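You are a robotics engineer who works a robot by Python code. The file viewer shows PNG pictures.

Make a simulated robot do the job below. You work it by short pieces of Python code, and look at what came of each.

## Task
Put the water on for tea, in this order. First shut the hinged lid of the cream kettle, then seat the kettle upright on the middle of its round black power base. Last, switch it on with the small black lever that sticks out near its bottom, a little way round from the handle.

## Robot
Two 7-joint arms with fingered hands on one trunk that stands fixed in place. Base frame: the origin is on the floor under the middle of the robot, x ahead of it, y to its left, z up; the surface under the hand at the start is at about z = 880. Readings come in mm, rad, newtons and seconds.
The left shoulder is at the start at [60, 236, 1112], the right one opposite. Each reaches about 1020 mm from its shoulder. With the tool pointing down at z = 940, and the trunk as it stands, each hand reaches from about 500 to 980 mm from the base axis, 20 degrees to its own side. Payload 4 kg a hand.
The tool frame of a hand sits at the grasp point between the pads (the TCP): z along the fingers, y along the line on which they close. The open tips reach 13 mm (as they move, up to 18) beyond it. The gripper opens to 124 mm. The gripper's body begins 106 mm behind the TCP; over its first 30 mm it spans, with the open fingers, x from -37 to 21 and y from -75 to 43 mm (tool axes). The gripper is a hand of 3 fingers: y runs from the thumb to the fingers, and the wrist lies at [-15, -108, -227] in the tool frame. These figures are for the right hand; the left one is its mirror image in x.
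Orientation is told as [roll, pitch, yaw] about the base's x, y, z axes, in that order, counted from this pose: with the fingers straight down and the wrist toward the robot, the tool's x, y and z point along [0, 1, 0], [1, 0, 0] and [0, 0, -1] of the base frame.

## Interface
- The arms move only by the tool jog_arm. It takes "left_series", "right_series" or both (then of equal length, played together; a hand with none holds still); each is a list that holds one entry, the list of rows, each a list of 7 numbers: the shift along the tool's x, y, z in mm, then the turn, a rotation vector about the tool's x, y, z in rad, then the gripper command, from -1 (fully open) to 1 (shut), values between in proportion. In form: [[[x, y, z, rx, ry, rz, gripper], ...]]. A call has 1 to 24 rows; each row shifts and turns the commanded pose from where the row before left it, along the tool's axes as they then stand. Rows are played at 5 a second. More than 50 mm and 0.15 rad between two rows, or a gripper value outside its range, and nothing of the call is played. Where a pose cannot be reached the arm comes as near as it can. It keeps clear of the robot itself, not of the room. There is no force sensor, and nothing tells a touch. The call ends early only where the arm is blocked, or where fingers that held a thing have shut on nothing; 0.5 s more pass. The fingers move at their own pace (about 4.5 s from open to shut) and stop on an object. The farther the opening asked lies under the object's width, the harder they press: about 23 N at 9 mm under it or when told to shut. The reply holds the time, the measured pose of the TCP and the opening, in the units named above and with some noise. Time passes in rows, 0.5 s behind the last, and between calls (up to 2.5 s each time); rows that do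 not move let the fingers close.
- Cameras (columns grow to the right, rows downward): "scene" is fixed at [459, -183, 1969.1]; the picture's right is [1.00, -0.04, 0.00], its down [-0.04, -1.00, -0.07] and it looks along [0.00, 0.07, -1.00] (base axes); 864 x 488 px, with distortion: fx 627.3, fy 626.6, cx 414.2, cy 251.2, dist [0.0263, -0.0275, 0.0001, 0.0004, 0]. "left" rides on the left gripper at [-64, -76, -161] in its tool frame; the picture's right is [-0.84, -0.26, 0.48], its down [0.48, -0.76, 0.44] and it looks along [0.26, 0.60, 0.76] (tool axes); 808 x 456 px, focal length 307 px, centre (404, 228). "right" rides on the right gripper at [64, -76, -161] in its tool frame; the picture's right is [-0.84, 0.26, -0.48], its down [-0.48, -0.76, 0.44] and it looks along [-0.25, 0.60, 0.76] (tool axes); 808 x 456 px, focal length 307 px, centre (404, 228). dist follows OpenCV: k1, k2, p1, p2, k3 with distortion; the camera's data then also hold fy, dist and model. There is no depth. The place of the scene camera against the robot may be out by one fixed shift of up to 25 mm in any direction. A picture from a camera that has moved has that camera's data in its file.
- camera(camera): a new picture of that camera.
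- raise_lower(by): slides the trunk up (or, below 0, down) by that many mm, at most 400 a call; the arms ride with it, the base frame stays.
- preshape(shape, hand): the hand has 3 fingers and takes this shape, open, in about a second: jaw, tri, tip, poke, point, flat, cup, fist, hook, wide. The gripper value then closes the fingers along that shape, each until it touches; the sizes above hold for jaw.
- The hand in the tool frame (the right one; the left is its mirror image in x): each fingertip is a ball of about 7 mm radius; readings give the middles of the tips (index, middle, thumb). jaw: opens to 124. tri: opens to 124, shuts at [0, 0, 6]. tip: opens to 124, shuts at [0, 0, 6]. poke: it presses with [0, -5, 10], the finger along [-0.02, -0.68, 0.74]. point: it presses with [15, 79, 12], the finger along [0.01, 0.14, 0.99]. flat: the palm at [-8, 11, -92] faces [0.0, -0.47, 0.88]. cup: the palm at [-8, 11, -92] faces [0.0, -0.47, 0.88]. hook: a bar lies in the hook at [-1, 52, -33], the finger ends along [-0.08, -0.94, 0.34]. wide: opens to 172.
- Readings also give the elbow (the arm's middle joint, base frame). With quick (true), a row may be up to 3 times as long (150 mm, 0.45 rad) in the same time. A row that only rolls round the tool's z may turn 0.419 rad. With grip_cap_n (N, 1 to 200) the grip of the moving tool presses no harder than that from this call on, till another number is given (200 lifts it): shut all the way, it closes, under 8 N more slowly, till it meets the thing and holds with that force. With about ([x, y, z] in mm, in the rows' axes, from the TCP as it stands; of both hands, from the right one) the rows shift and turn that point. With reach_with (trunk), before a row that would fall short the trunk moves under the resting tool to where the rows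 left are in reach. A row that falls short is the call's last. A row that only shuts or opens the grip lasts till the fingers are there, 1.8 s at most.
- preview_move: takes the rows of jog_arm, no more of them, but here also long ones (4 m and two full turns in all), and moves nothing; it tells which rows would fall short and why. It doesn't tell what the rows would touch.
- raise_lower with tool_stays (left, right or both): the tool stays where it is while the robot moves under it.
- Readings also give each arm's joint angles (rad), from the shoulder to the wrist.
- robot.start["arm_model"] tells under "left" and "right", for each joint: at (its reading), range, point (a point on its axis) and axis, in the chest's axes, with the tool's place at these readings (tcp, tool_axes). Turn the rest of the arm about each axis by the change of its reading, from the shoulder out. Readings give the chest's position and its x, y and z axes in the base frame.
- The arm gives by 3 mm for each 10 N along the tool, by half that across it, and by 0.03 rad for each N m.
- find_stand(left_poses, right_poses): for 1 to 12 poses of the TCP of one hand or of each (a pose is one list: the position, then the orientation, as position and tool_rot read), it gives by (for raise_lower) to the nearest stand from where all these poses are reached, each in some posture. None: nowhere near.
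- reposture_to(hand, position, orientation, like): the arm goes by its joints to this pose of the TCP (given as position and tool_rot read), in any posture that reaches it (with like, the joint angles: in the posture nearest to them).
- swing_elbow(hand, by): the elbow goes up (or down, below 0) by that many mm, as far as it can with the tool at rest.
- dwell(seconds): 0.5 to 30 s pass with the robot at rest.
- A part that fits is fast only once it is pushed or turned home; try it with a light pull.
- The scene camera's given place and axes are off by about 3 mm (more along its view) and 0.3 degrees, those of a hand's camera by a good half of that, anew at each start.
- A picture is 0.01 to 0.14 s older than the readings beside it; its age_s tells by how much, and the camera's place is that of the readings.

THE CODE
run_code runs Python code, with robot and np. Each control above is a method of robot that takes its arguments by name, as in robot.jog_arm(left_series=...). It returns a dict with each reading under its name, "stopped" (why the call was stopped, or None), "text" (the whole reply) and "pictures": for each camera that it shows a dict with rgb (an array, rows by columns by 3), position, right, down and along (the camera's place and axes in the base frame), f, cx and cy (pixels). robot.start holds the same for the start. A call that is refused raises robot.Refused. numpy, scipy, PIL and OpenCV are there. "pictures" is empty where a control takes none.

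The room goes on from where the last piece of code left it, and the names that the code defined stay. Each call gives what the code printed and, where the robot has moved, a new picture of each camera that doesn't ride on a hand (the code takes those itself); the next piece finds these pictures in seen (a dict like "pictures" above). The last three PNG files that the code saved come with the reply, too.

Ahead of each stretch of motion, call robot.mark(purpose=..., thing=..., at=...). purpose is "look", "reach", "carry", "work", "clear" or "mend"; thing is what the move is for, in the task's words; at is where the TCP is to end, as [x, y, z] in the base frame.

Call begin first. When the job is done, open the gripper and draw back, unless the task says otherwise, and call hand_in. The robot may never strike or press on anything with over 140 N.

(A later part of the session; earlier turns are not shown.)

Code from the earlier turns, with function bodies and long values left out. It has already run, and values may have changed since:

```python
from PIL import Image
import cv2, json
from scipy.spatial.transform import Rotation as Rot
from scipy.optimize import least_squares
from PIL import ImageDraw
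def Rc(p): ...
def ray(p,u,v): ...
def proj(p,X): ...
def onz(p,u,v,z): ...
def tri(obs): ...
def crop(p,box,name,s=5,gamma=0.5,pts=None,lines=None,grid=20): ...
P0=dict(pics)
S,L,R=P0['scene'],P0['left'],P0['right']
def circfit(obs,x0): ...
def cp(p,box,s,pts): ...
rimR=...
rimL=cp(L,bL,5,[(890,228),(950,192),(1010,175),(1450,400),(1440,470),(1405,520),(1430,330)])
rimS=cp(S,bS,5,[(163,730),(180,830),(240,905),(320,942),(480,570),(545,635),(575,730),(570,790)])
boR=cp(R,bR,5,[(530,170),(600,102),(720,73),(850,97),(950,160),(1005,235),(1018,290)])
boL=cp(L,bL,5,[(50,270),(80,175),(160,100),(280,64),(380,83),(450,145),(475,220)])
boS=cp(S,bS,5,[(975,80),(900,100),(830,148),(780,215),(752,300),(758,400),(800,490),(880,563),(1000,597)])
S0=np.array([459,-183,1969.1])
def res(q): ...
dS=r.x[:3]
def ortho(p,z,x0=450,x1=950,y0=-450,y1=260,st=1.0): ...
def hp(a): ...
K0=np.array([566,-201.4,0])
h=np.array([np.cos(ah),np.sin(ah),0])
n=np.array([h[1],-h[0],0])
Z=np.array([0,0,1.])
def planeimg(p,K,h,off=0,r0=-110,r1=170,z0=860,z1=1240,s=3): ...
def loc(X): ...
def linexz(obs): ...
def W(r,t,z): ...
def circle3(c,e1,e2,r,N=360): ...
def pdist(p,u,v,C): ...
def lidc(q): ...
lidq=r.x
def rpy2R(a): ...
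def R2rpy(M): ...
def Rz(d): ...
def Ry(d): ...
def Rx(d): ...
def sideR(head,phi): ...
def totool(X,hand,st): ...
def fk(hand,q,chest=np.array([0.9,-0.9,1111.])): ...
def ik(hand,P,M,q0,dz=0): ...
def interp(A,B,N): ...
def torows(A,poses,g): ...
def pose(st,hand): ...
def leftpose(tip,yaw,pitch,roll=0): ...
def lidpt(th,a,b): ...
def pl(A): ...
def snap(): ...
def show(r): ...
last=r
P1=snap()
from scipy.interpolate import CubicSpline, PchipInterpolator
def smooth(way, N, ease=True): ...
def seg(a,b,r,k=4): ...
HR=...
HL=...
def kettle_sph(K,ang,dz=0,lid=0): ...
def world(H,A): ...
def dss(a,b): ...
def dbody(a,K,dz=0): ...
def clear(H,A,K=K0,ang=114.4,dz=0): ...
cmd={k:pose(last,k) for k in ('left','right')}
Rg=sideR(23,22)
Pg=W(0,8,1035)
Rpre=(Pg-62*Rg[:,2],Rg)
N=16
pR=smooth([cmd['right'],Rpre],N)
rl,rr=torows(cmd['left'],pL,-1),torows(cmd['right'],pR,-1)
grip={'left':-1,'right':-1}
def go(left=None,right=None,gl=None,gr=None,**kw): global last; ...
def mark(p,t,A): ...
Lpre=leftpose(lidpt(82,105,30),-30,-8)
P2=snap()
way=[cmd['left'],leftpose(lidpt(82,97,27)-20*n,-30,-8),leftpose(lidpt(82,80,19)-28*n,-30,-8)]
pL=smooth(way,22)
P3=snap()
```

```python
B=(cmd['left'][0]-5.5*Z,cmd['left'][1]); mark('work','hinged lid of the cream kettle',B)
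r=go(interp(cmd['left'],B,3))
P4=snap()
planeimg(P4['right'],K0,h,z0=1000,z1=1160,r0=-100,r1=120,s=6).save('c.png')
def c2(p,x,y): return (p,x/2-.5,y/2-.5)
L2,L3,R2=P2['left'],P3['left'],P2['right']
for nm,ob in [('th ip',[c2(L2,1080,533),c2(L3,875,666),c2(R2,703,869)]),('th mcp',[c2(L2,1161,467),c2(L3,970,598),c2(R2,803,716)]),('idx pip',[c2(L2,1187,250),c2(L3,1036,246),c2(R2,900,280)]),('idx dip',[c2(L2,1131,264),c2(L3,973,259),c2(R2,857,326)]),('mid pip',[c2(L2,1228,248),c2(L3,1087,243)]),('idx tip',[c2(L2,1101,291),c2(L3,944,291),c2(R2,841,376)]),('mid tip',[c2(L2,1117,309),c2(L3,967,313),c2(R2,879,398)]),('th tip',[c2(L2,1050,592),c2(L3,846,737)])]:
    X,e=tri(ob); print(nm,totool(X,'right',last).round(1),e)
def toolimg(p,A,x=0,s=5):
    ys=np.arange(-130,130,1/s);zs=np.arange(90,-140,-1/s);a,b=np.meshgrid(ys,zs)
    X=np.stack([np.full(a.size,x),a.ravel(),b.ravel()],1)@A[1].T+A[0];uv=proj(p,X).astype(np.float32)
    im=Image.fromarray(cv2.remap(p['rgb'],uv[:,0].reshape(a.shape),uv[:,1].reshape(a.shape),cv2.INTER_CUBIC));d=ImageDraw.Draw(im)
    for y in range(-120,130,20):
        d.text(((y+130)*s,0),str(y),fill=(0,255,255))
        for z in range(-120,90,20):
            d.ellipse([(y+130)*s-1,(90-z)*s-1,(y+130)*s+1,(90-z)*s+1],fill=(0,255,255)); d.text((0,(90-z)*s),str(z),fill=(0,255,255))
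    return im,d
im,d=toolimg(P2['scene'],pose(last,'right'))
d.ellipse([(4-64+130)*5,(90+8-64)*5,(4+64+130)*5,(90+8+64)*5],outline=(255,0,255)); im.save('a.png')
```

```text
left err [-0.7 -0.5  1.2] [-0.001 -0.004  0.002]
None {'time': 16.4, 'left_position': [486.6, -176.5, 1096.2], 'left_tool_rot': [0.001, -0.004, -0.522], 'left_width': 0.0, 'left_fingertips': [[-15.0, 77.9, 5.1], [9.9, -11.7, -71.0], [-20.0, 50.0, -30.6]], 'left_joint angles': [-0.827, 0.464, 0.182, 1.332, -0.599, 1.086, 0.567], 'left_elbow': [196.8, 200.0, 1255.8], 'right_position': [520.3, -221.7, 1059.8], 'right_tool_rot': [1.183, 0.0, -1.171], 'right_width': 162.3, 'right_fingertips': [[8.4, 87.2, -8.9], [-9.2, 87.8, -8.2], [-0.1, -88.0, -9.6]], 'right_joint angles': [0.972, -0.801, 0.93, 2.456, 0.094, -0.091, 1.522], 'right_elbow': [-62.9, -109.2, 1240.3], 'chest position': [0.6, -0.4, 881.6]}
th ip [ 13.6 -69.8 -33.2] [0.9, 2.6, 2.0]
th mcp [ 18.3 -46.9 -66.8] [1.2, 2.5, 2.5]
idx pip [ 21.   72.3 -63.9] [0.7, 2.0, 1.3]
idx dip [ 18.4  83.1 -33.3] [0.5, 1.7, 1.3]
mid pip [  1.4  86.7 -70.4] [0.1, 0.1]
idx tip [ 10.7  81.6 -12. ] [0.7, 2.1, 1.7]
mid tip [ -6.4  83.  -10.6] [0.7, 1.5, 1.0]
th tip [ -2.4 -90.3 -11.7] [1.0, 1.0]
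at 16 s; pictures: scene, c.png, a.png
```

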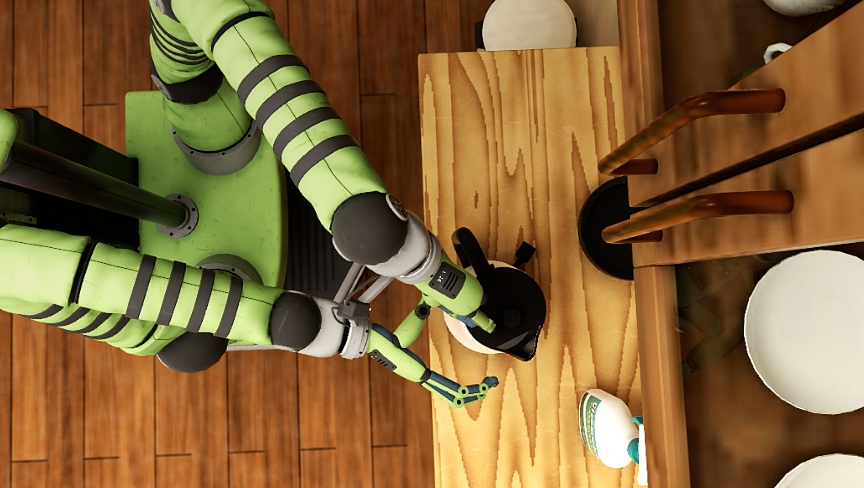

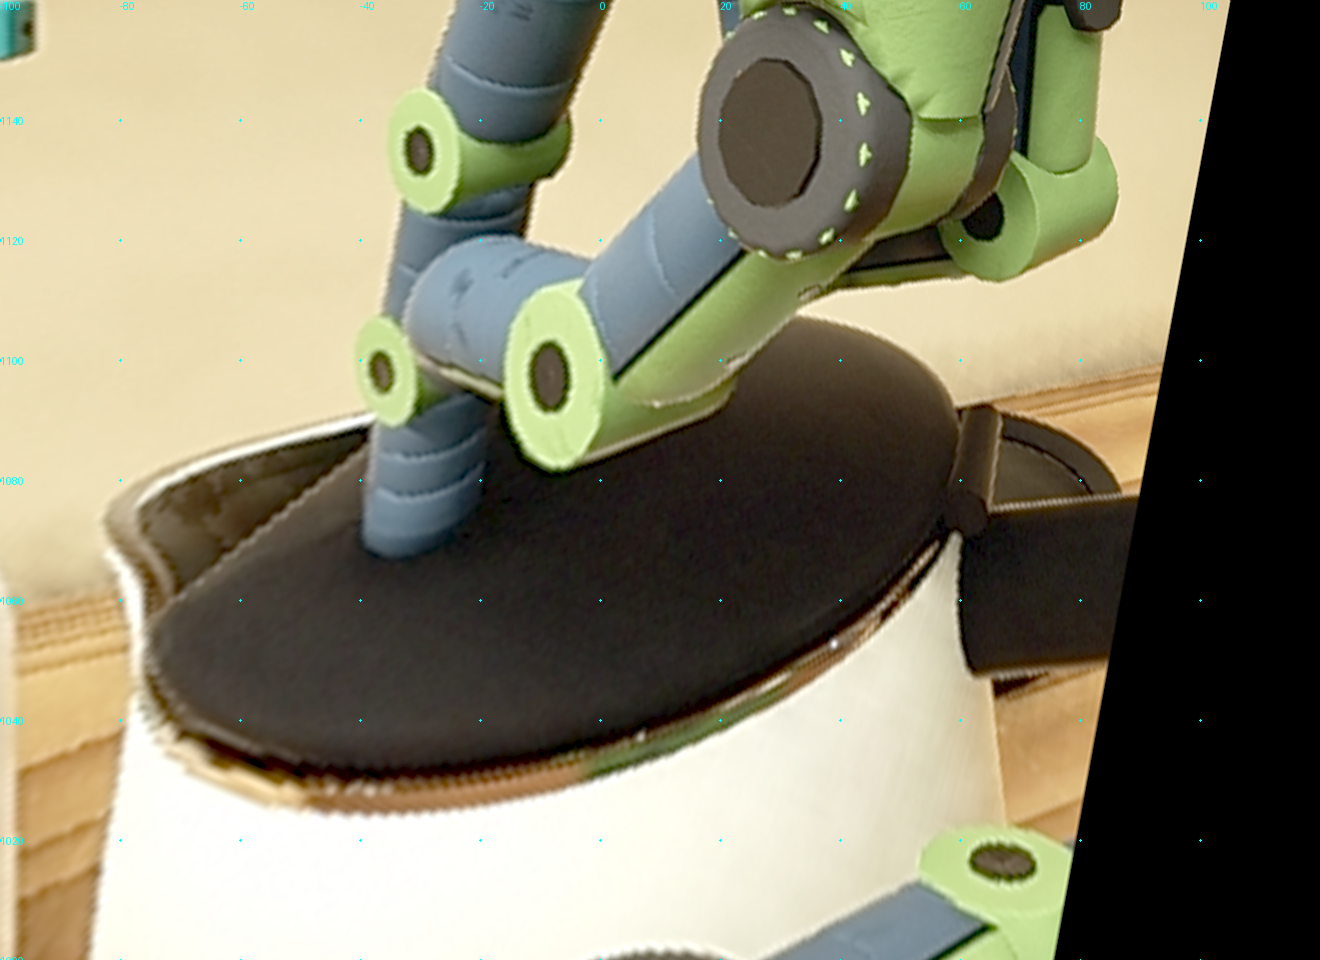

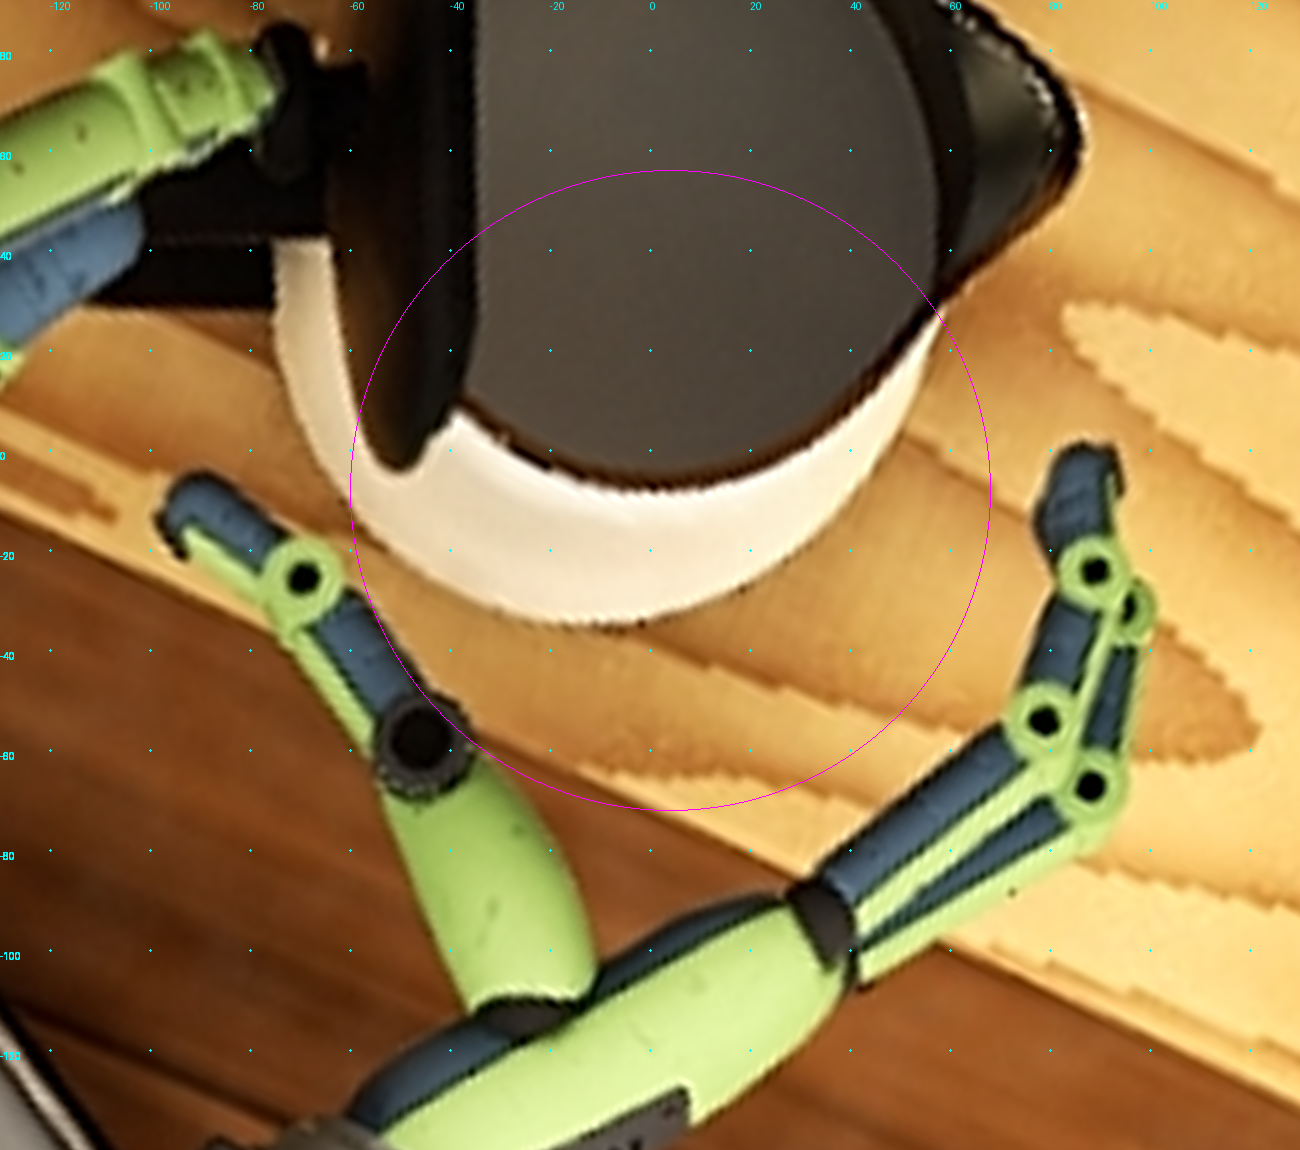

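```python
prof=lambda z:np.interp(z,[888,895,930,1075],[76,77.5,77,58.5])
rings=lambda K,dz=0,zs=(890,910,930,960,990,1010,1030,1050,1070):[circle3(K*[1,1,0]+(z+dz)*Z,h,n,prof(z)) for z in zs]
crop(P1['right'],(0,0,400,280),'a.png',4,1.0,lines=rings(K0)+[np.array([W(109,0,950),W(109,0,1035),W(95,0,1051),W(62,0,1052)])])
crop(P2['left'],(420,140,620,370),'b.png',5,0.8,lines=rings(K0)+[np.array([W(109,0,950),W(109,0,1035),W(95,0,1051),W(62,0,1052)])])
CAM={'left':(np.array([-64,-76,-161.]),np.array([[-0.84,-0.26,0.48],[0.48,-0.76,0.44],[0.26,0.60,0.76]]))}
def vcam(A):
    c,m=CAM['left']; m=m@A[1].T; return dict(position=A[0]+A[1]@c,right=m[0],down=m[1],along=m[2],f=306.6,cx=404,cy=228)
B0=np.array([812,-78.5,0])
for tip,yaw,pit in [((770,150,1000),-45,0),((770,140,990),-55,-8),((750,130,1000),-50,-10),((780,120,990),-50,-10)]:
    A=leftpose(tip,yaw,pit);v=vcam(A);print(tip,yaw,v['position'].round(),proj(v,[B0+910*Z,B0+1110*Z,K0+888*Z,K0+1080*Z]).round().tolist())
```

```text
(770, 150, 1000) -45 [ 626.  224. 1166.] [[489.0, 74.0], [416.0, -145.0], [797.0, -37.0], [1015.0, -523.0]]
(770, 140, 990) -55 [ 629.  256. 1133.] [[464.0, 105.0], [378.0, -79.0], [716.0, -14.0], [768.0, -342.0]]
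(750, 130, 1000) -50 [ 596.  237. 1137.] [[468.0, 119.0], [384.0, -53.0], [732.0, 11.0], [785.0, -309.0]]
(780, 120, 990) -50 [ 626.  227. 1127.] [[484.0, 114.0], [398.0, -81.0], [781.0, -7.0], [884.0, -403.0]]
at 16 s; pictures: a.png, b.png
```

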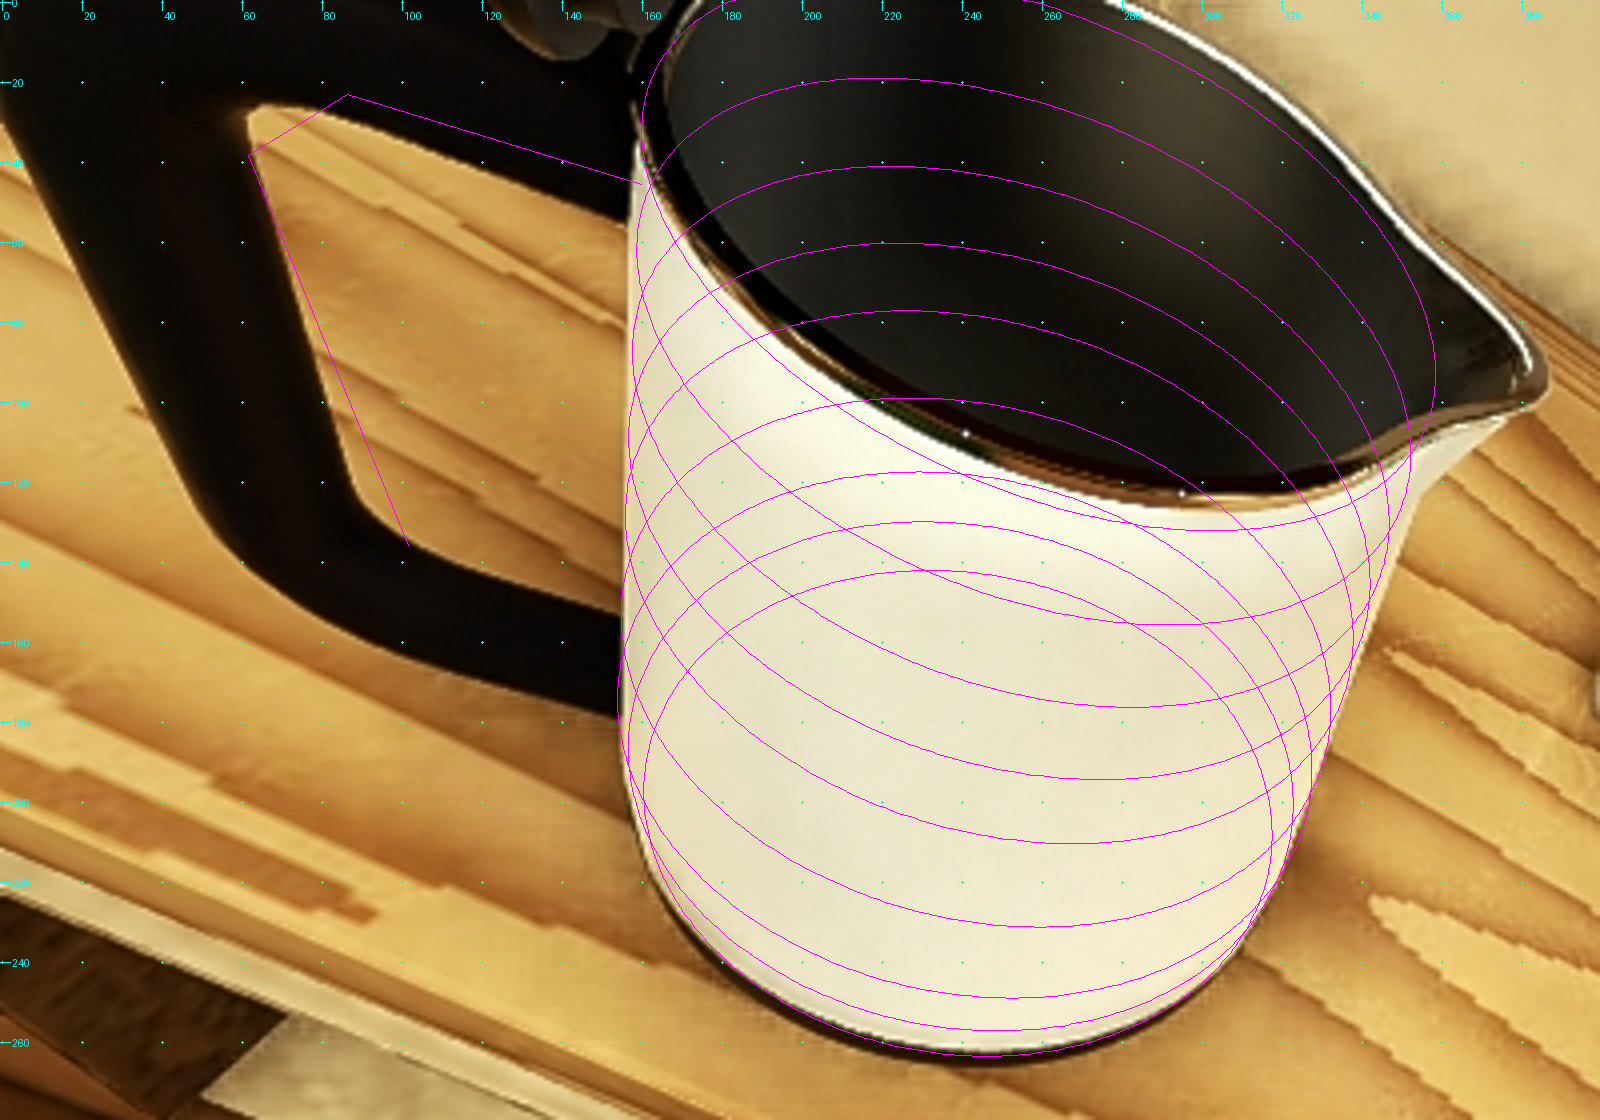

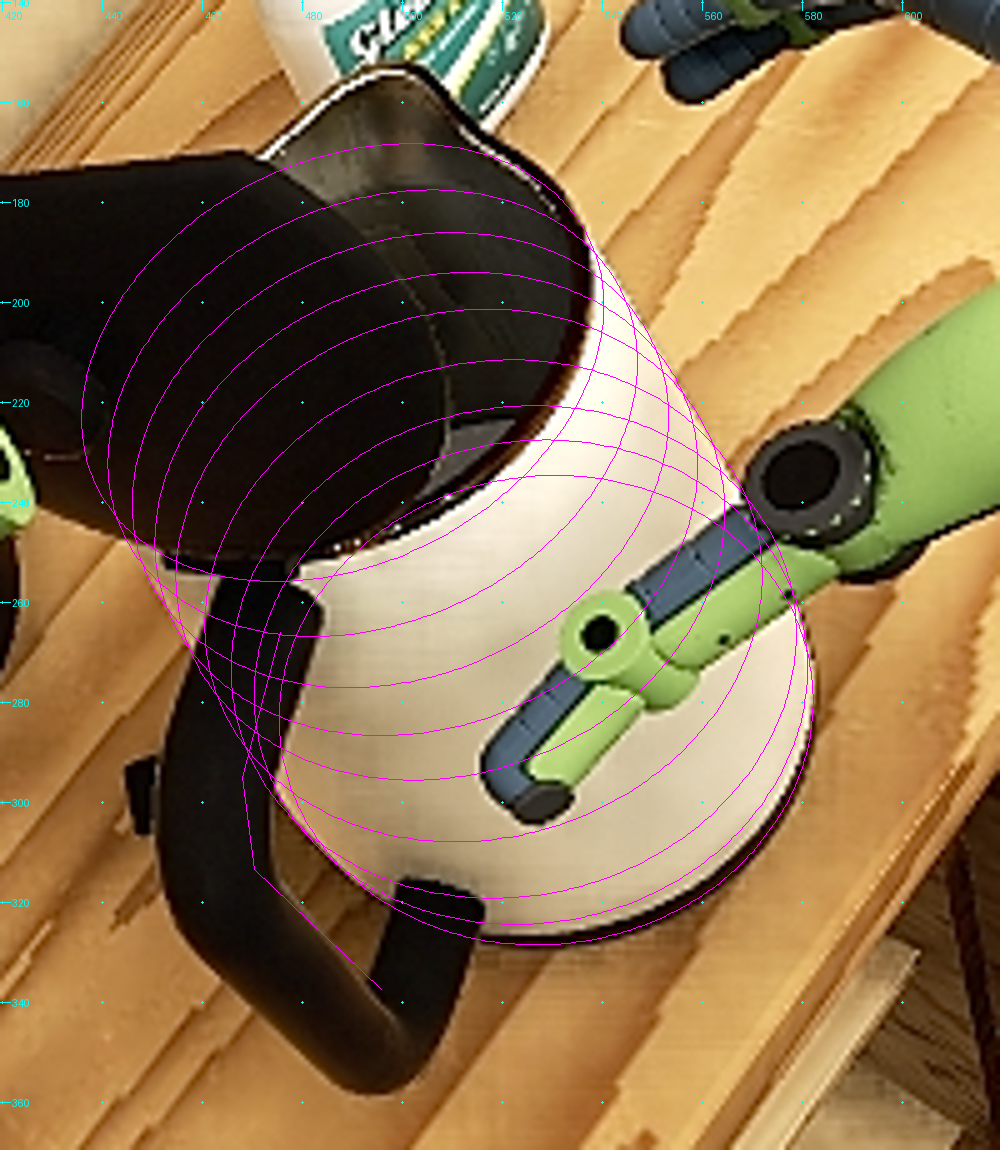

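```python
prof=lambda z:np.interp(z,[888,895,930,990,1030,1075],[76,77.5,77,70.7,65.7,59])
for tip,yaw,pit in [((660,90,1060),-45,-15),((680,100,1040),-45,-20),((700,110,1030),-50,-22),((720,120,1020),-52,-25)]:
    A=leftpose(tip,yaw,pit);v=vcam(A);print(tip,yaw,v['position'].round(),proj(v,[B0+910*Z,B0+1110*Z,K0+888*Z,K0+1080*Z]).round().tolist(),clear(HL,A))
Lw=leftpose((680,105,1045),-48,-22)
Rg=sideR(24,22); Pg=W(11,4,1029)
N=20
pL=smooth([cmd['left'],leftpose((545,-190,1140),-32,-3),leftpose((590,-40,1135),-39,-12),Lw],N)
wayR=[cmd['right'],(W(8.5,-22,1036),Rg),(Pg,Rg)]
pR=[cmd['right']]*7+smooth(wayR,N-7)
HR[:8]=seg([0,-88,-10],[2,-70,-33],8.5)+seg([2,-70,-33],[3,-45,-65],11); HR[8:12]=seg([3,-42,-72],[3,-22,-108],14)
HR[12:28]=seg([8,87,-9],[12,78,-58],7.5)+seg([-9,88,-8],[-11,89,-68],7.5)+seg([12,76,-60],[14,33,-96],9)+seg([-11,89,-68],[-12,38,-100],9)
for a,b in zip(pL,pR):
    wa=world(HL,a); print(clear(HL,a),round(dss(wa,np.array([np.r_[W(-12,0,1100),13]]))),clear(HR,b),round(dss(wa,world(HR,b))))
rl=torows(cmd['left'],pL,-1);print(np.linalg.norm(np.array(rl)[:,:3],axis=1).max())
print(robot.preview_move(left_series=[rl],right_series=[torows(cmd['right'],pR,-.88)])['text'])
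def carried(A,K,dz,turn,Kfrom=K0): return (K*[1,1,0]+Rz(turn)@(A[0]-Kfrom*[1,1,0])+dz*Z,Rz(turn)@A[1])
G=(Pg,Rg)
for turn in (20,30):
  print(robot.preview_move(right_series=[torows(cmd['right'],[G,carried(G,K0,45,0),carried(G,B0,45,turn),carried(G,B0,15,turn)],-.88)])['text'])
```

```text
(660, 90, 1060) -45 [ 490.  191. 1180.] [[443.0, 182.0], [367.0, 66.0], [655.0, 118.0], [643.0, -70.0]] [237, 213, 333, 164]
(680, 100, 1040) -45 [ 503.  208. 1143.] [[457.0, 180.0], [382.0, 55.0], [689.0, 107.0], [673.0, -103.0]] [251, 233, 347, 144]
(700, 110, 1030) -50 [ 531.  236. 1126.] [[459.0, 180.0], [382.0, 52.0], [686.0, 96.0], [664.0, -109.0]] [266, 254, 363, 134]
(720, 120, 1020) -52 [ 552.  255. 1105.] [[469.0, 178.0], [393.0, 45.0], [703.0, 86.0], [676.0, -123.0]] [282, 274, 379, 124]
[6, 64, 53, 203] 5 [35, 37, 43, 157] 37
[21, 66, 66, 218] 7 [35, 37, 43, 157] 51
[36, 69, 81, 233] 18 [35, 37, 43, 157] 67
[47, 69, 96, 244] 30 [35, 37, 43, 157] 77
[48, 63, 109, 245] 40 [35, 37, 43, 157] 86
[49, 59, 124, 246] 54 [35, 37, 43, 157] 91
[51, 62, 141, 245] 74 [35, 37, 43, 157] 96
[62, 69, 161, 244] 97 [34, 36, 42, 156] 109
[80, 80, 183, 242] 123 [31, 34, 39, 153] 126
[102, 96, 205, 240] 149 [28, 31, 36, 149] 144
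[123, 113, 226, 236] 172 [25, 29, 33, 146] 161
[143, 131, 245, 229] 194 [21, 25, 29, 142] 177
[163, 149, 263, 220] 215 [17, 21, 25, 138] 191
[182, 164, 281, 209] 236 [14, 17, 20, 136] 204
[201, 180, 297, 197] 255 [11, 13, 16, 133] 216
[217, 195, 312, 185] 272 [8, 9, 13, 131] 226
[231, 208, 326, 173] 288 [7, 6, 10, 130] 235
[242, 220, 337, 163] 301 [5, 4, 9, 129] 243
[250, 230, 346, 155] 312 [5, 2, 8, 128] 249
[256, 237, 352, 149] 319 [3, 2, 8, 128] 254
31.459649523526434
every row is in reach
left fingertips at the last pose, as now bent (base frame): [[679.0, 106.0, 1045.0], [623.0, 206.0, 1082.0], [649.0, 132.0, 1068.0]]
right fingertips at the last pose, as now bent (base frame): [[596.0, -272.0, 1041.0], [591.0, -275.0, 1025.0], [520.0, -114.0, 1034.0]]
right hand would fall short: row 3, 4 (row 3: the arm would meet the other arm; short by 207.0 mm and 0.262 rad; the last pose is in reach with the trunk moved by 100.0 mm; with reach_with the robot looks for a place from which the rows are in reach)
right fingertips at the last pose, as now bent (base frame): [[864.0, -134.0, 1056.0], [860.0, -139.0, 1041.0], [739.0, -12.0, 1050.0]]
right hand would fall short: row 3, 4 (row 3: the arm would meet the other arm; short by 206.0 mm and 0.401 rad; the last pose is in reach with the trunk moved by -150.0 mm; with reach_with the robot looks for a place from which the rows are in reach)
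right fingertips at the last pose, as now bent (base frame): [[873.0, -124.0, 1056.0], [870.0, -130.0, 1041.0], [728.0, -25.0, 1049.0]]
at 16 s; pictures: scene
```

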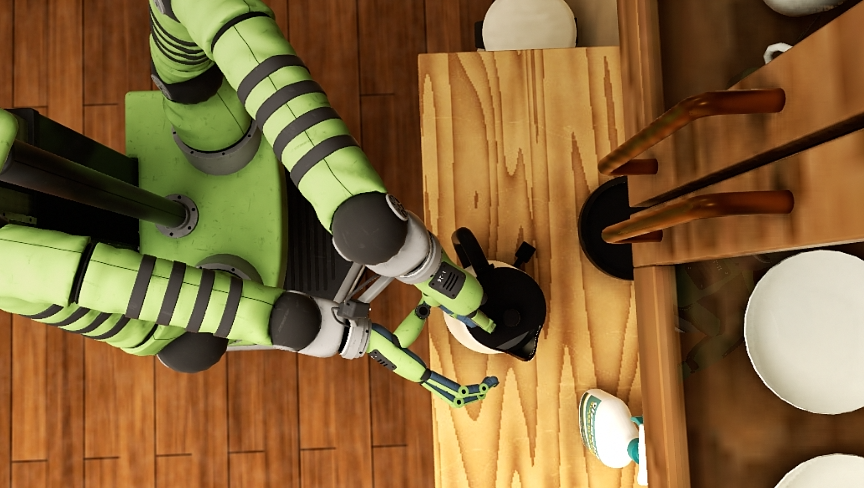

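```python
for turn in (20,30):
  print(robot.preview_move(left_series=[torows(cmd['left'],[Lw]*4,-1)],right_series=[torows(cmd['right'],[G,carried(G,K0,45,0),carried(G,B0,45,turn),carried(G,B0,15,turn)],-.88)])['text'])
Pg1=W(8.5,-2,1029.5)
pR=[cmd['right']]*7+smooth([cmd['right'],(W(7,-24,1036),Rg),(Pg1,Rg)],N-7)
mark('reach','cream kettle',(Pg1,Rg))
r=go(pL,pR)
P5=snap()
for c,f in (('left','a.png'),('right','b.png')): crop(P5[c],(0,0,808,456),f,2,0.7,grid=40,lines=[circle3(W(0,0,888),h,n,77),circle3(B0+912*Z,h,n,88)])
toolimg(P5['scene'],pose(last,'right'))[0].save('c.png')
```

```text
every row is in reach
left fingertips at the last pose, as now bent (base frame): [[679.0, 106.0, 1045.0], [623.0, 206.0, 1082.0], [649.0, 132.0, 1068.0]]
right fingertips at the last pose, as now bent (base frame): [[864.0, -134.0, 1056.0], [860.0, -139.0, 1041.0], [739.0, -12.0, 1050.0]]
every row is in reach
left fingertips at the last pose, as now bent (base frame): [[679.0, 106.0, 1045.0], [623.0, 206.0, 1082.0], [649.0, 132.0, 1068.0]]
right fingertips at the last pose, as now bent (base frame): [[873.0, -124.0, 1056.0], [870.0, -130.0, 1041.0], [728.0, -25.0, 1049.0]]
left err [-1.6  0.   0.4] [-0.006 -0.001  0.003]
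right err [-0.7  1.9  1.2] [-0.004  0.005 -0.   ]
None {'time': 21.8, 'left_position': [639.9, 170.2, 1020.8], 'left_tool_rot': [-0.003, -0.389, -0.834], 'left_width': 0.0, 'left_fingertips': [[-15.0, 77.9, 5.1], [9.9, -11.7, -71.0], [-20.0, 50.0, -30.6]], 'left_joint angles': [-0.026, 0.152, 0.038, 1.709, 0.653, 0.679, -1.286], 'left_elbow': [157.6, 362.3, 1245.3], 'right_position': [560.0, -192.6, 1030.7], 'right_tool_rot': [1.181, -0.002, -1.152], 'right_width': 162.3, 'right_fingertips': [[8.4, 87.2, -8.9], [-9.2, 87.8, -8.2], [-0.1, -88.0, -9.6]], 'right_joint angles': [1.161, -0.777, 1.157, 2.426, 0.164, -0.194, 1.546], 'right_elbow': [-14.4, -93.2, 1248.7], 'chest position': [1.4, -0.6, 881.8]}
at 22 s; pictures: scene, a.png, b.png, c.png
```

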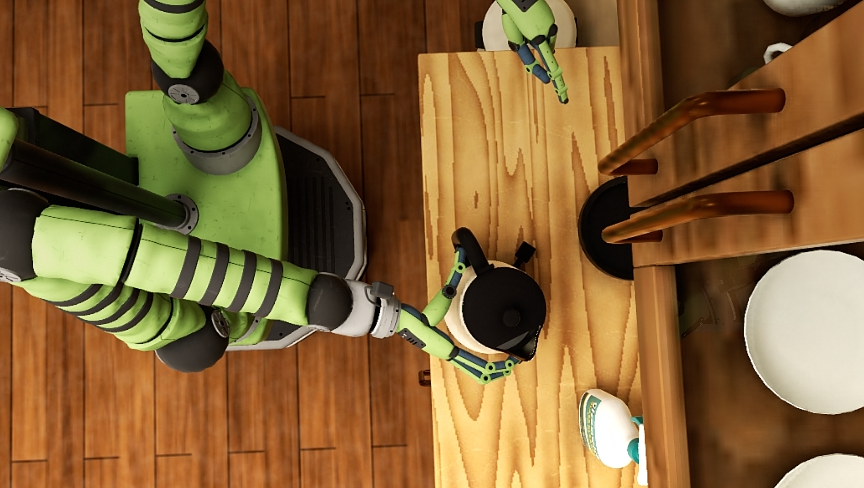

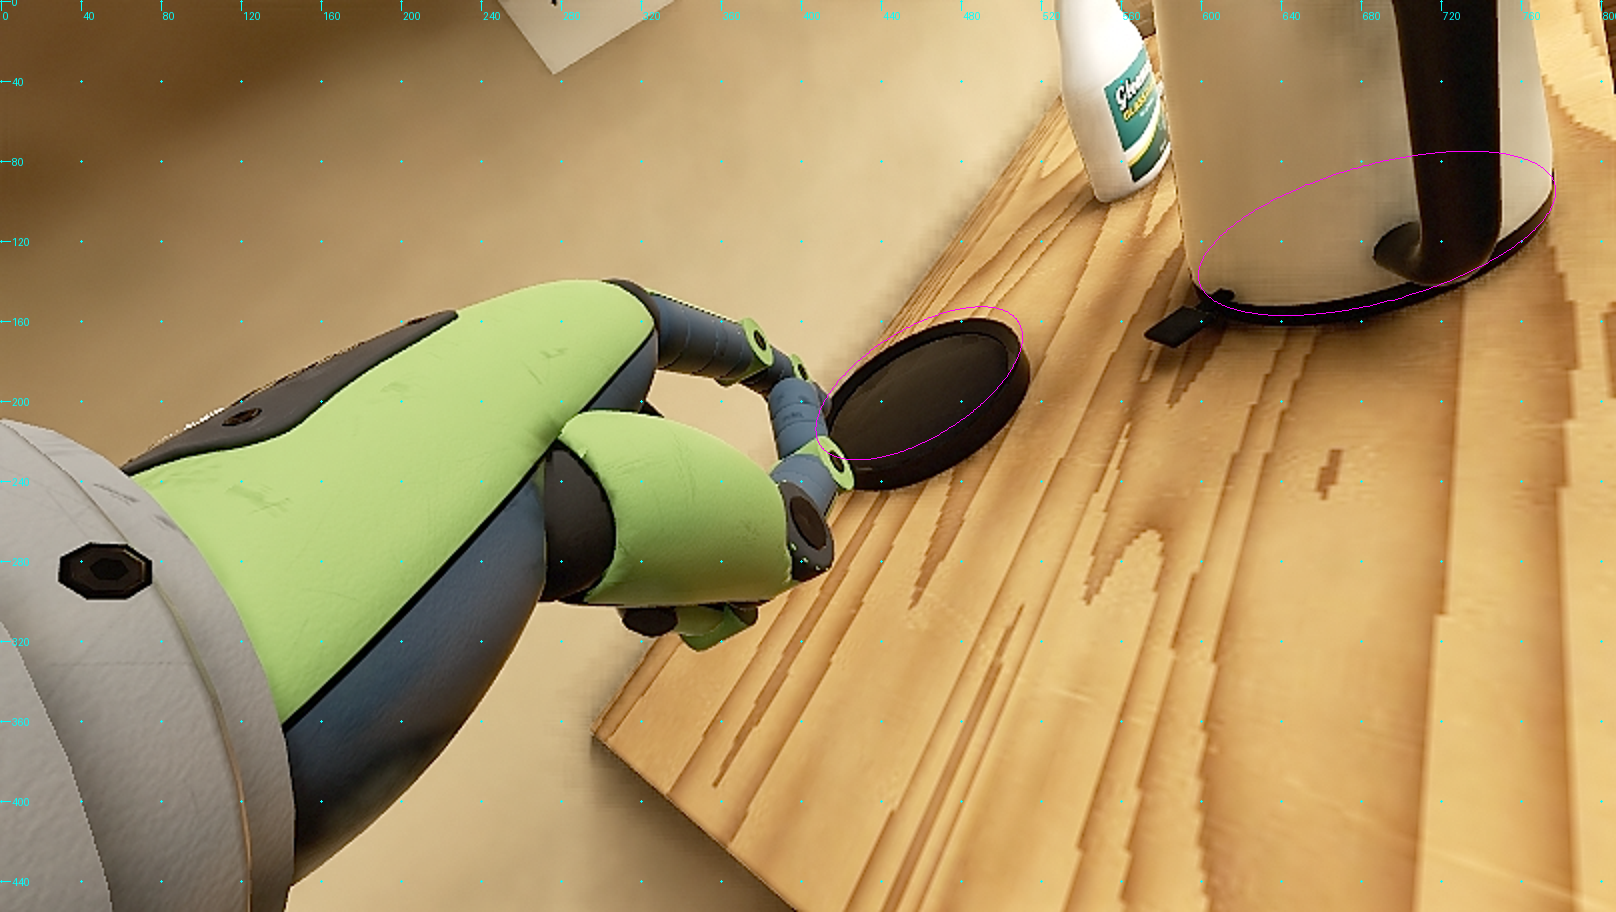

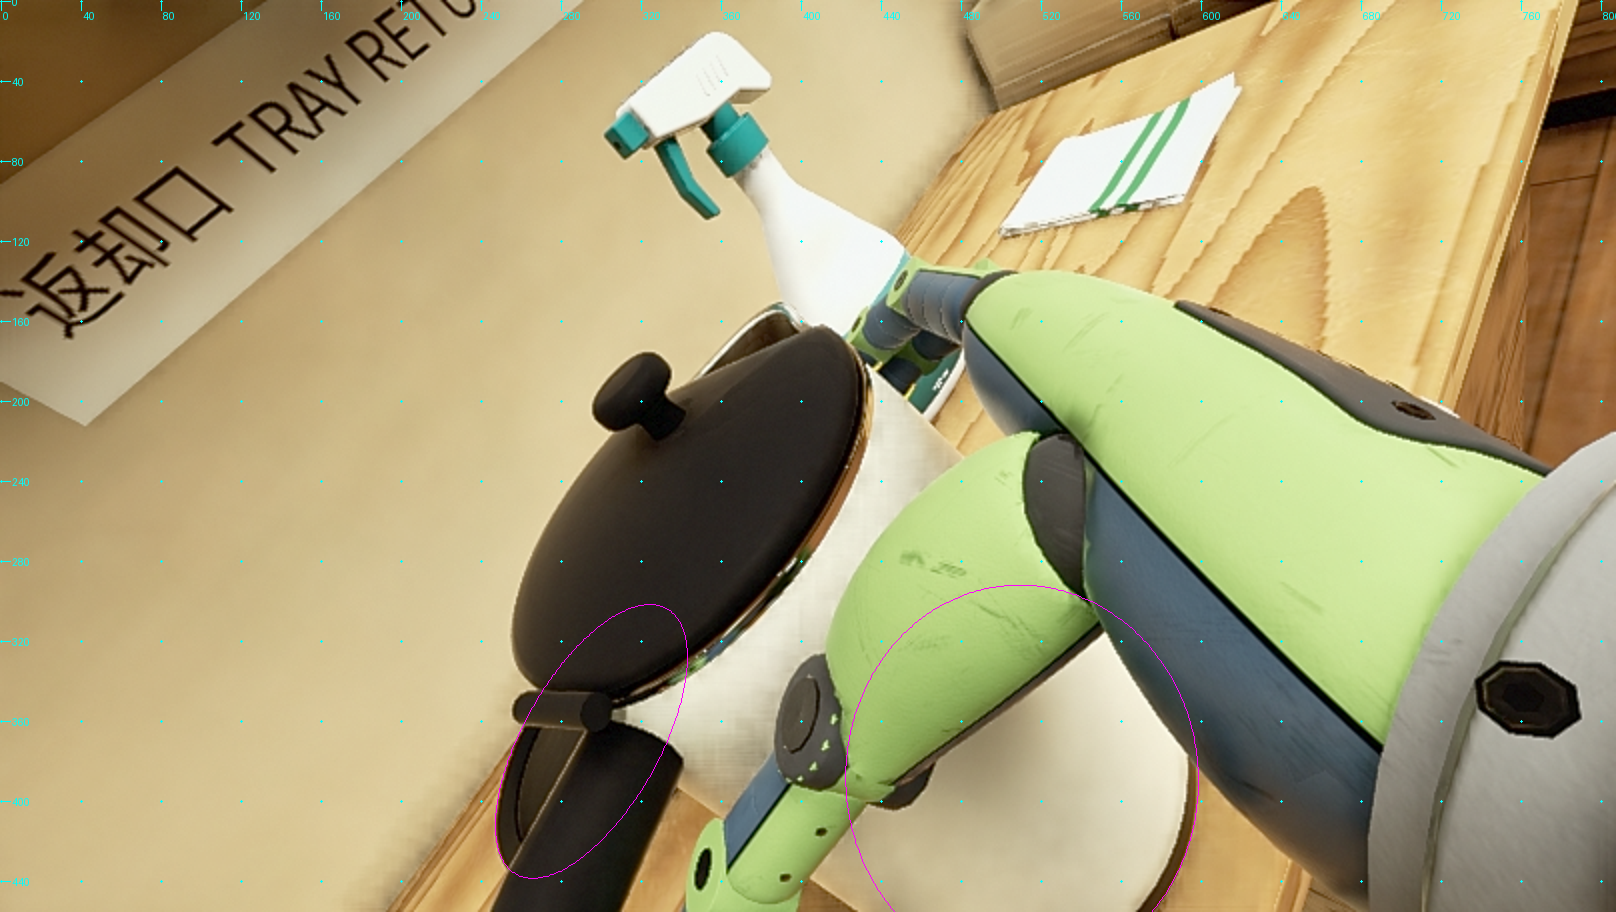

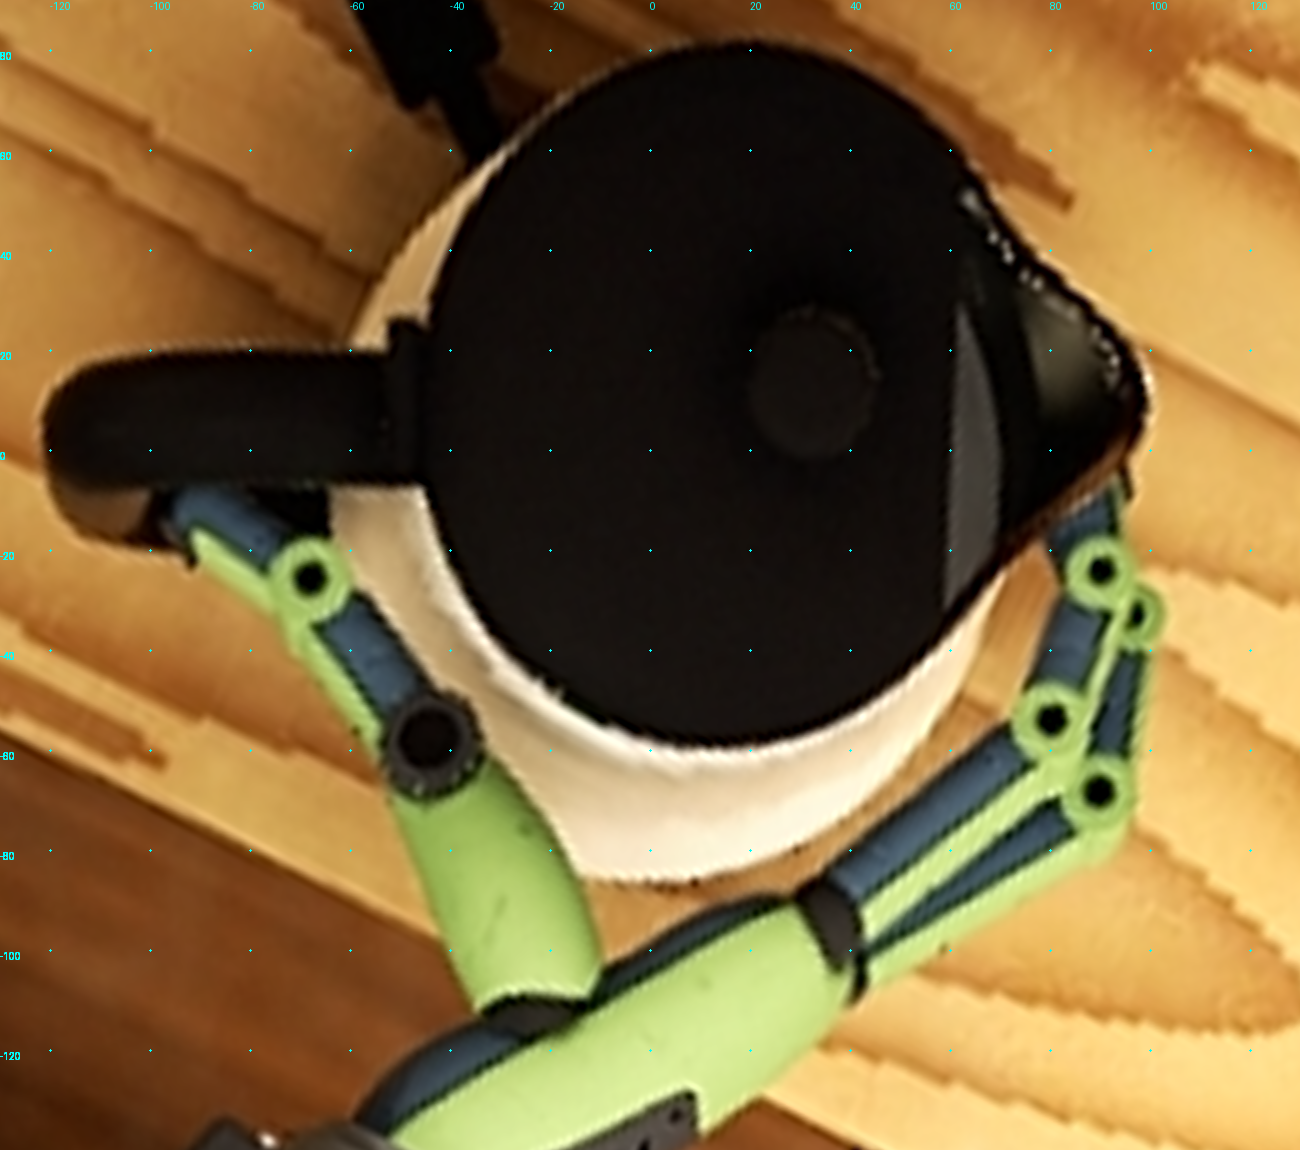

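```python
views=[('left',P0['left']),('right',P0['right']),('left',P1['left']),('right',P1['right']),('left',P2['left']),('left',P3['left']),('left',P5['left'])]
bx=(465,925,-470,235); zt=884
def woodmask(a):
    hsv=cv2.cvtColor(a,cv2.COLOR_RGB2HSV); return ((hsv[...,0]>=8)&(hsv[...,0]<=26)&(hsv[...,1]>85)&(hsv[...,2]>90)).astype(np.uint8)
def match(ref,p,hw=16,sr=12,z=zt):
    A=ortho(ref,z,*bx);B=ortho(p,z,*bx);ma=cv2.erode(woodmask(A),np.ones((2*hw+9,2*hw+9)));mb=cv2.erode(woodmask(B),np.ones((2*hw+13,2*hw+13)))
    a=hp(A);b=hp(B);m=ma*mb;e=hw+sr+1;m[:e]=0;m[-e:]=0;m[:,:e]=0;m[:,-e:]=0
    c=cv2.goodFeaturesToTrack(cv2.GaussianBlur(a,(0,0),1),40,0.08,20,mask=m,blockSize=15);out=[]
    if c is None: return out
    for x,y in c[:,0].astype(int):
        s=cv2.matchTemplate(b[y-hw-sr:y+hw+sr+1,x-hw-sr:x+hw+sr+1],a[y-hw:y+hw+1,x-hw:x+hw+1],cv2.TM_CCOEFF_NORMED)
        j,i=np.unravel_index(s.argmax(),s.shape)
        if s.max()<0.8 or min(i,j)==0 or max(i,j)==2*sr: continue
        dx=i-sr+.5*(s[j,i-1]-s[j,i+1])/(s[j,i-1]-2*s[j,i]+s[j,i+1]);dy=j-sr+.5*(s[j-1,i]-s[j+1,i])/(s[j-1,i]-2*s[j,i]+s[j+1,i])
        out.append((proj(ref,[bx[0]+x,bx[3]-y,z])[0],proj(p,[bx[0]+x+dx,bx[3]-y-dy,z])[0]))
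    return out
Sraw=dict(P0['scene']);Sraw['position']=S0.copy()
pairs=[]
for i,(k,p) in enumerate(views):
    m=match(P0['scene'],p);pairs+=[(-1,i,a,b) for a,b in m];m2=[]
    if i>0: m2=match(views[0][1],p);pairs+=[(0,i,a,b) for a,b in m2]
    print(i,len(m),len(m2))
def adj(p,d):
    q=dict(p);M=Rc(p);q['position']=p['position']+M.T@d[:3];M2=Rot.from_rotvec(d[3:6]).as_matrix().T@M;q['right'],q['down'],q['along']=M2;return q
views+= [('right',P2['right']),('right',P5['right'])]
nv=len(views)
def cams(x):
    cs=[adj(p,(x[6:12] if k=='left' else x[12:18])+x[30+6*i:36+6*i]) for i,(k,p) in enumerate(views)]; return cs+[adj(Sraw,x[:6])]
h2=lambda i,x,y:(i,x/2-.5,y/2-.5)
pts3=[[(0,392,238.5),(1,127,17.5),h2(2,677,391),h2(4,531,711),h2(6,591,734)],
      [h2(0,1417,108),h2(4,870,135),h2(5,675,65),h2(7,596,240),h2(8,615,141)],
      [(-1,487,258.5),(0,660,254),(1,161,162),h2(7,180,717)]]
idx={id(S):-1,id(L):0,id(R):1}
rimo=[(idx[id(p)],u,v) for p,u,v in rimR+rimL+rimS]; baso=[(idx[id(p)],u,v) for p,u,v in boR+boL+boS]
baso+=[h2(6,x,y) for x,y in [(880,357),(930,328),(975,318),(1010,328)]]+[h2(2,x,y) for x,y in [(884,290),(925,229),(1020,191),(1080,204)]]
known=[(-1,proj(P2['scene'],pose(P4 and {'right_position':[520.4,-221.4,1059.7],'right_tool_rot':[1.183,0,-1.171]},'right')[0]+rpy2R([1.183,0,-1.171])@[0,-90,-12])[0],np.array([520.4,-221.4,1059.7])+rpy2R([1.183,0,-1.171])@[0,-88,-9.6])]
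def res(x):
    cs=cams(x);o=[]
    for i,j,a,b in pairs: o+=list((proj(cs[j],onz(cs[i],*a,x[18]))[0]-b)/0.7)
    for ob in pts3:
        X,_=tri([(cs[i],u,v) for i,u,v in ob])
        for i,u,v in ob: o+=list((proj(cs[i],X)[0]-[u,v])/1.0)
    for ob,c in ((rimo,x[19:23]),(baso,x[23:27])): o+=[(np.hypot(*(onz(cs[i],u,v,c[2])[:2]-c[:2]))-c[3])/1. for i,u,v in ob]
    for i,uv,X in known: o+=list(proj(cs[i],X)[0]-uv)
    o+=list(x[:3]/15)+list(x[3:6]/.005)+list(x[6:18]/np.tile([2,2,2,.003,.003,.003],2))+list(x[27:30])+list(x[30:]/np.tile([.7,.7,.7,.002,.002,.002],nv))
    return np.array(o)
x0=np.zeros(30+6*nv);x0[:3]=Rc(Sraw)@dS;x0[18:27]=[884,566,-201,1078,57.5,812,-78,908,88]
sc=np.r_[np.tile([1,1,1,.002,.002,.002],3),np.ones(12),np.tile([1,1,1,.002,.002,.002],nv)]
import time;t=time.time()
ba=least_squares(res,x0,loss='soft_l1',x_scale=sc,max_nfev=12);X=ba.x
print(time.time()-t,X[:18].reshape(3,6),X[18:27],X[30:].reshape(-1,6),np.median(abs(ba.fun)),sep='\n')
```

```text
0 37 0
1 38 40
2 31 40
3 23 12
4 27 32
5 22 22
6 28 40
18.909265518188477
[[-14.518  -0.866   1.12    0.002   0.      0.001]
 [ -1.944  -1.867   1.04   -0.001   0.001   0.   ]
 [  2.246  -1.37    3.327  -0.002   0.001  -0.   ]]
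[ 879.063  570.527 -203.189 1072.824   58.119  822.158  -77.857  900.667   90.331]
[[-0.258 -0.018  0.306  0.    -0.001 -0.001]
 [ 0.232  0.284 -0.318  0.    -0.    -0.001]
 [ 0.201 -0.01   1.004 -0.001  0.001  0.001]
 [-0.161 -0.148 -0.059  0.    -0.     0.   ]
 [ 0.044  0.192 -0.428  0.     0.001  0.001]
 [-0.061  0.171 -0.255 -0.    -0.     0.   ]
 [-0.059  1.463 -0.382  0.    -0.    -0.001]
 [-0.086 -0.614  0.596 -0.     0.     0.   ]
 [ 0.262  0.212  0.187 -0.001  0.001  0.   ]]
0.1517009625609944
at 22 s; pictures: none, as the robot has not moved
```

```python
XB=X.copy()
def cal(c,p):
    if c=='scene':
        q=dict(p);q['position']=S0.copy();return adj(q,XB[:6])
    return adj(p,XB[6:12] if c=='left' else XB[12:18])
def calP(P): return {**{c:cal(c,P[c]) for c in ('scene','left','right')},'r':P.get('r')}
def snap2(): return calP(snap())
Q0,Q1,Q2,Q5=map(calP,(P0,P1,P2,P5))
K0=np.array([570.5,-203.2,0]);B0=np.array([822.2,-77.9,0]);ZT=879.1
a=planeimg(Q5['right'],K0,h,z0=1000,z1=1120,r0=-100,r1=100,s=7);a.save('a.png')
crop(Q5['right'],(240,140,460,400),'b.png',5,0.55,lines=[circle3(W(0,0,z),h,n,59.5) for z in (1071,1077)],grid=0)
a=planeimg(Q1['right'],K0,h,z0=880,z1=1100,r0=-100,r1=150,s=4);a.save('c.png')
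print(loc(pose(last,'right')[0]))
print('hinge near',loc(tri([c2(Q5['right'],596,713),c2(Q2['right'],566,790),c2(Q1['left'],1479,322)])[0]))
print('knob open',loc(tri([(Q0['scene'],487,258.5),(Q0['right'],161,162),c2(Q2['right'],180,717)])[0]))
kn=tri([c2(Q5['right'],632,392),(Q5['scene'],*proj(P5['scene'],pose(last,'right')[0]+pose(last,'right')[1]@[0,814/5-130,90-385/5])[0])]);print('knob shut',loc(kn[0]),kn[1])
```

```text
[  13.991   -5.183 1030.7  ]
hinge near [  62.378  -14.013 1078.664]
knob open [  73.471    0.955 1155.491]
knob shut [ -13.962    0.354 1100.721] [0.4, 0.4]
at 22 s; pictures: a.png, b.png, c.png
```

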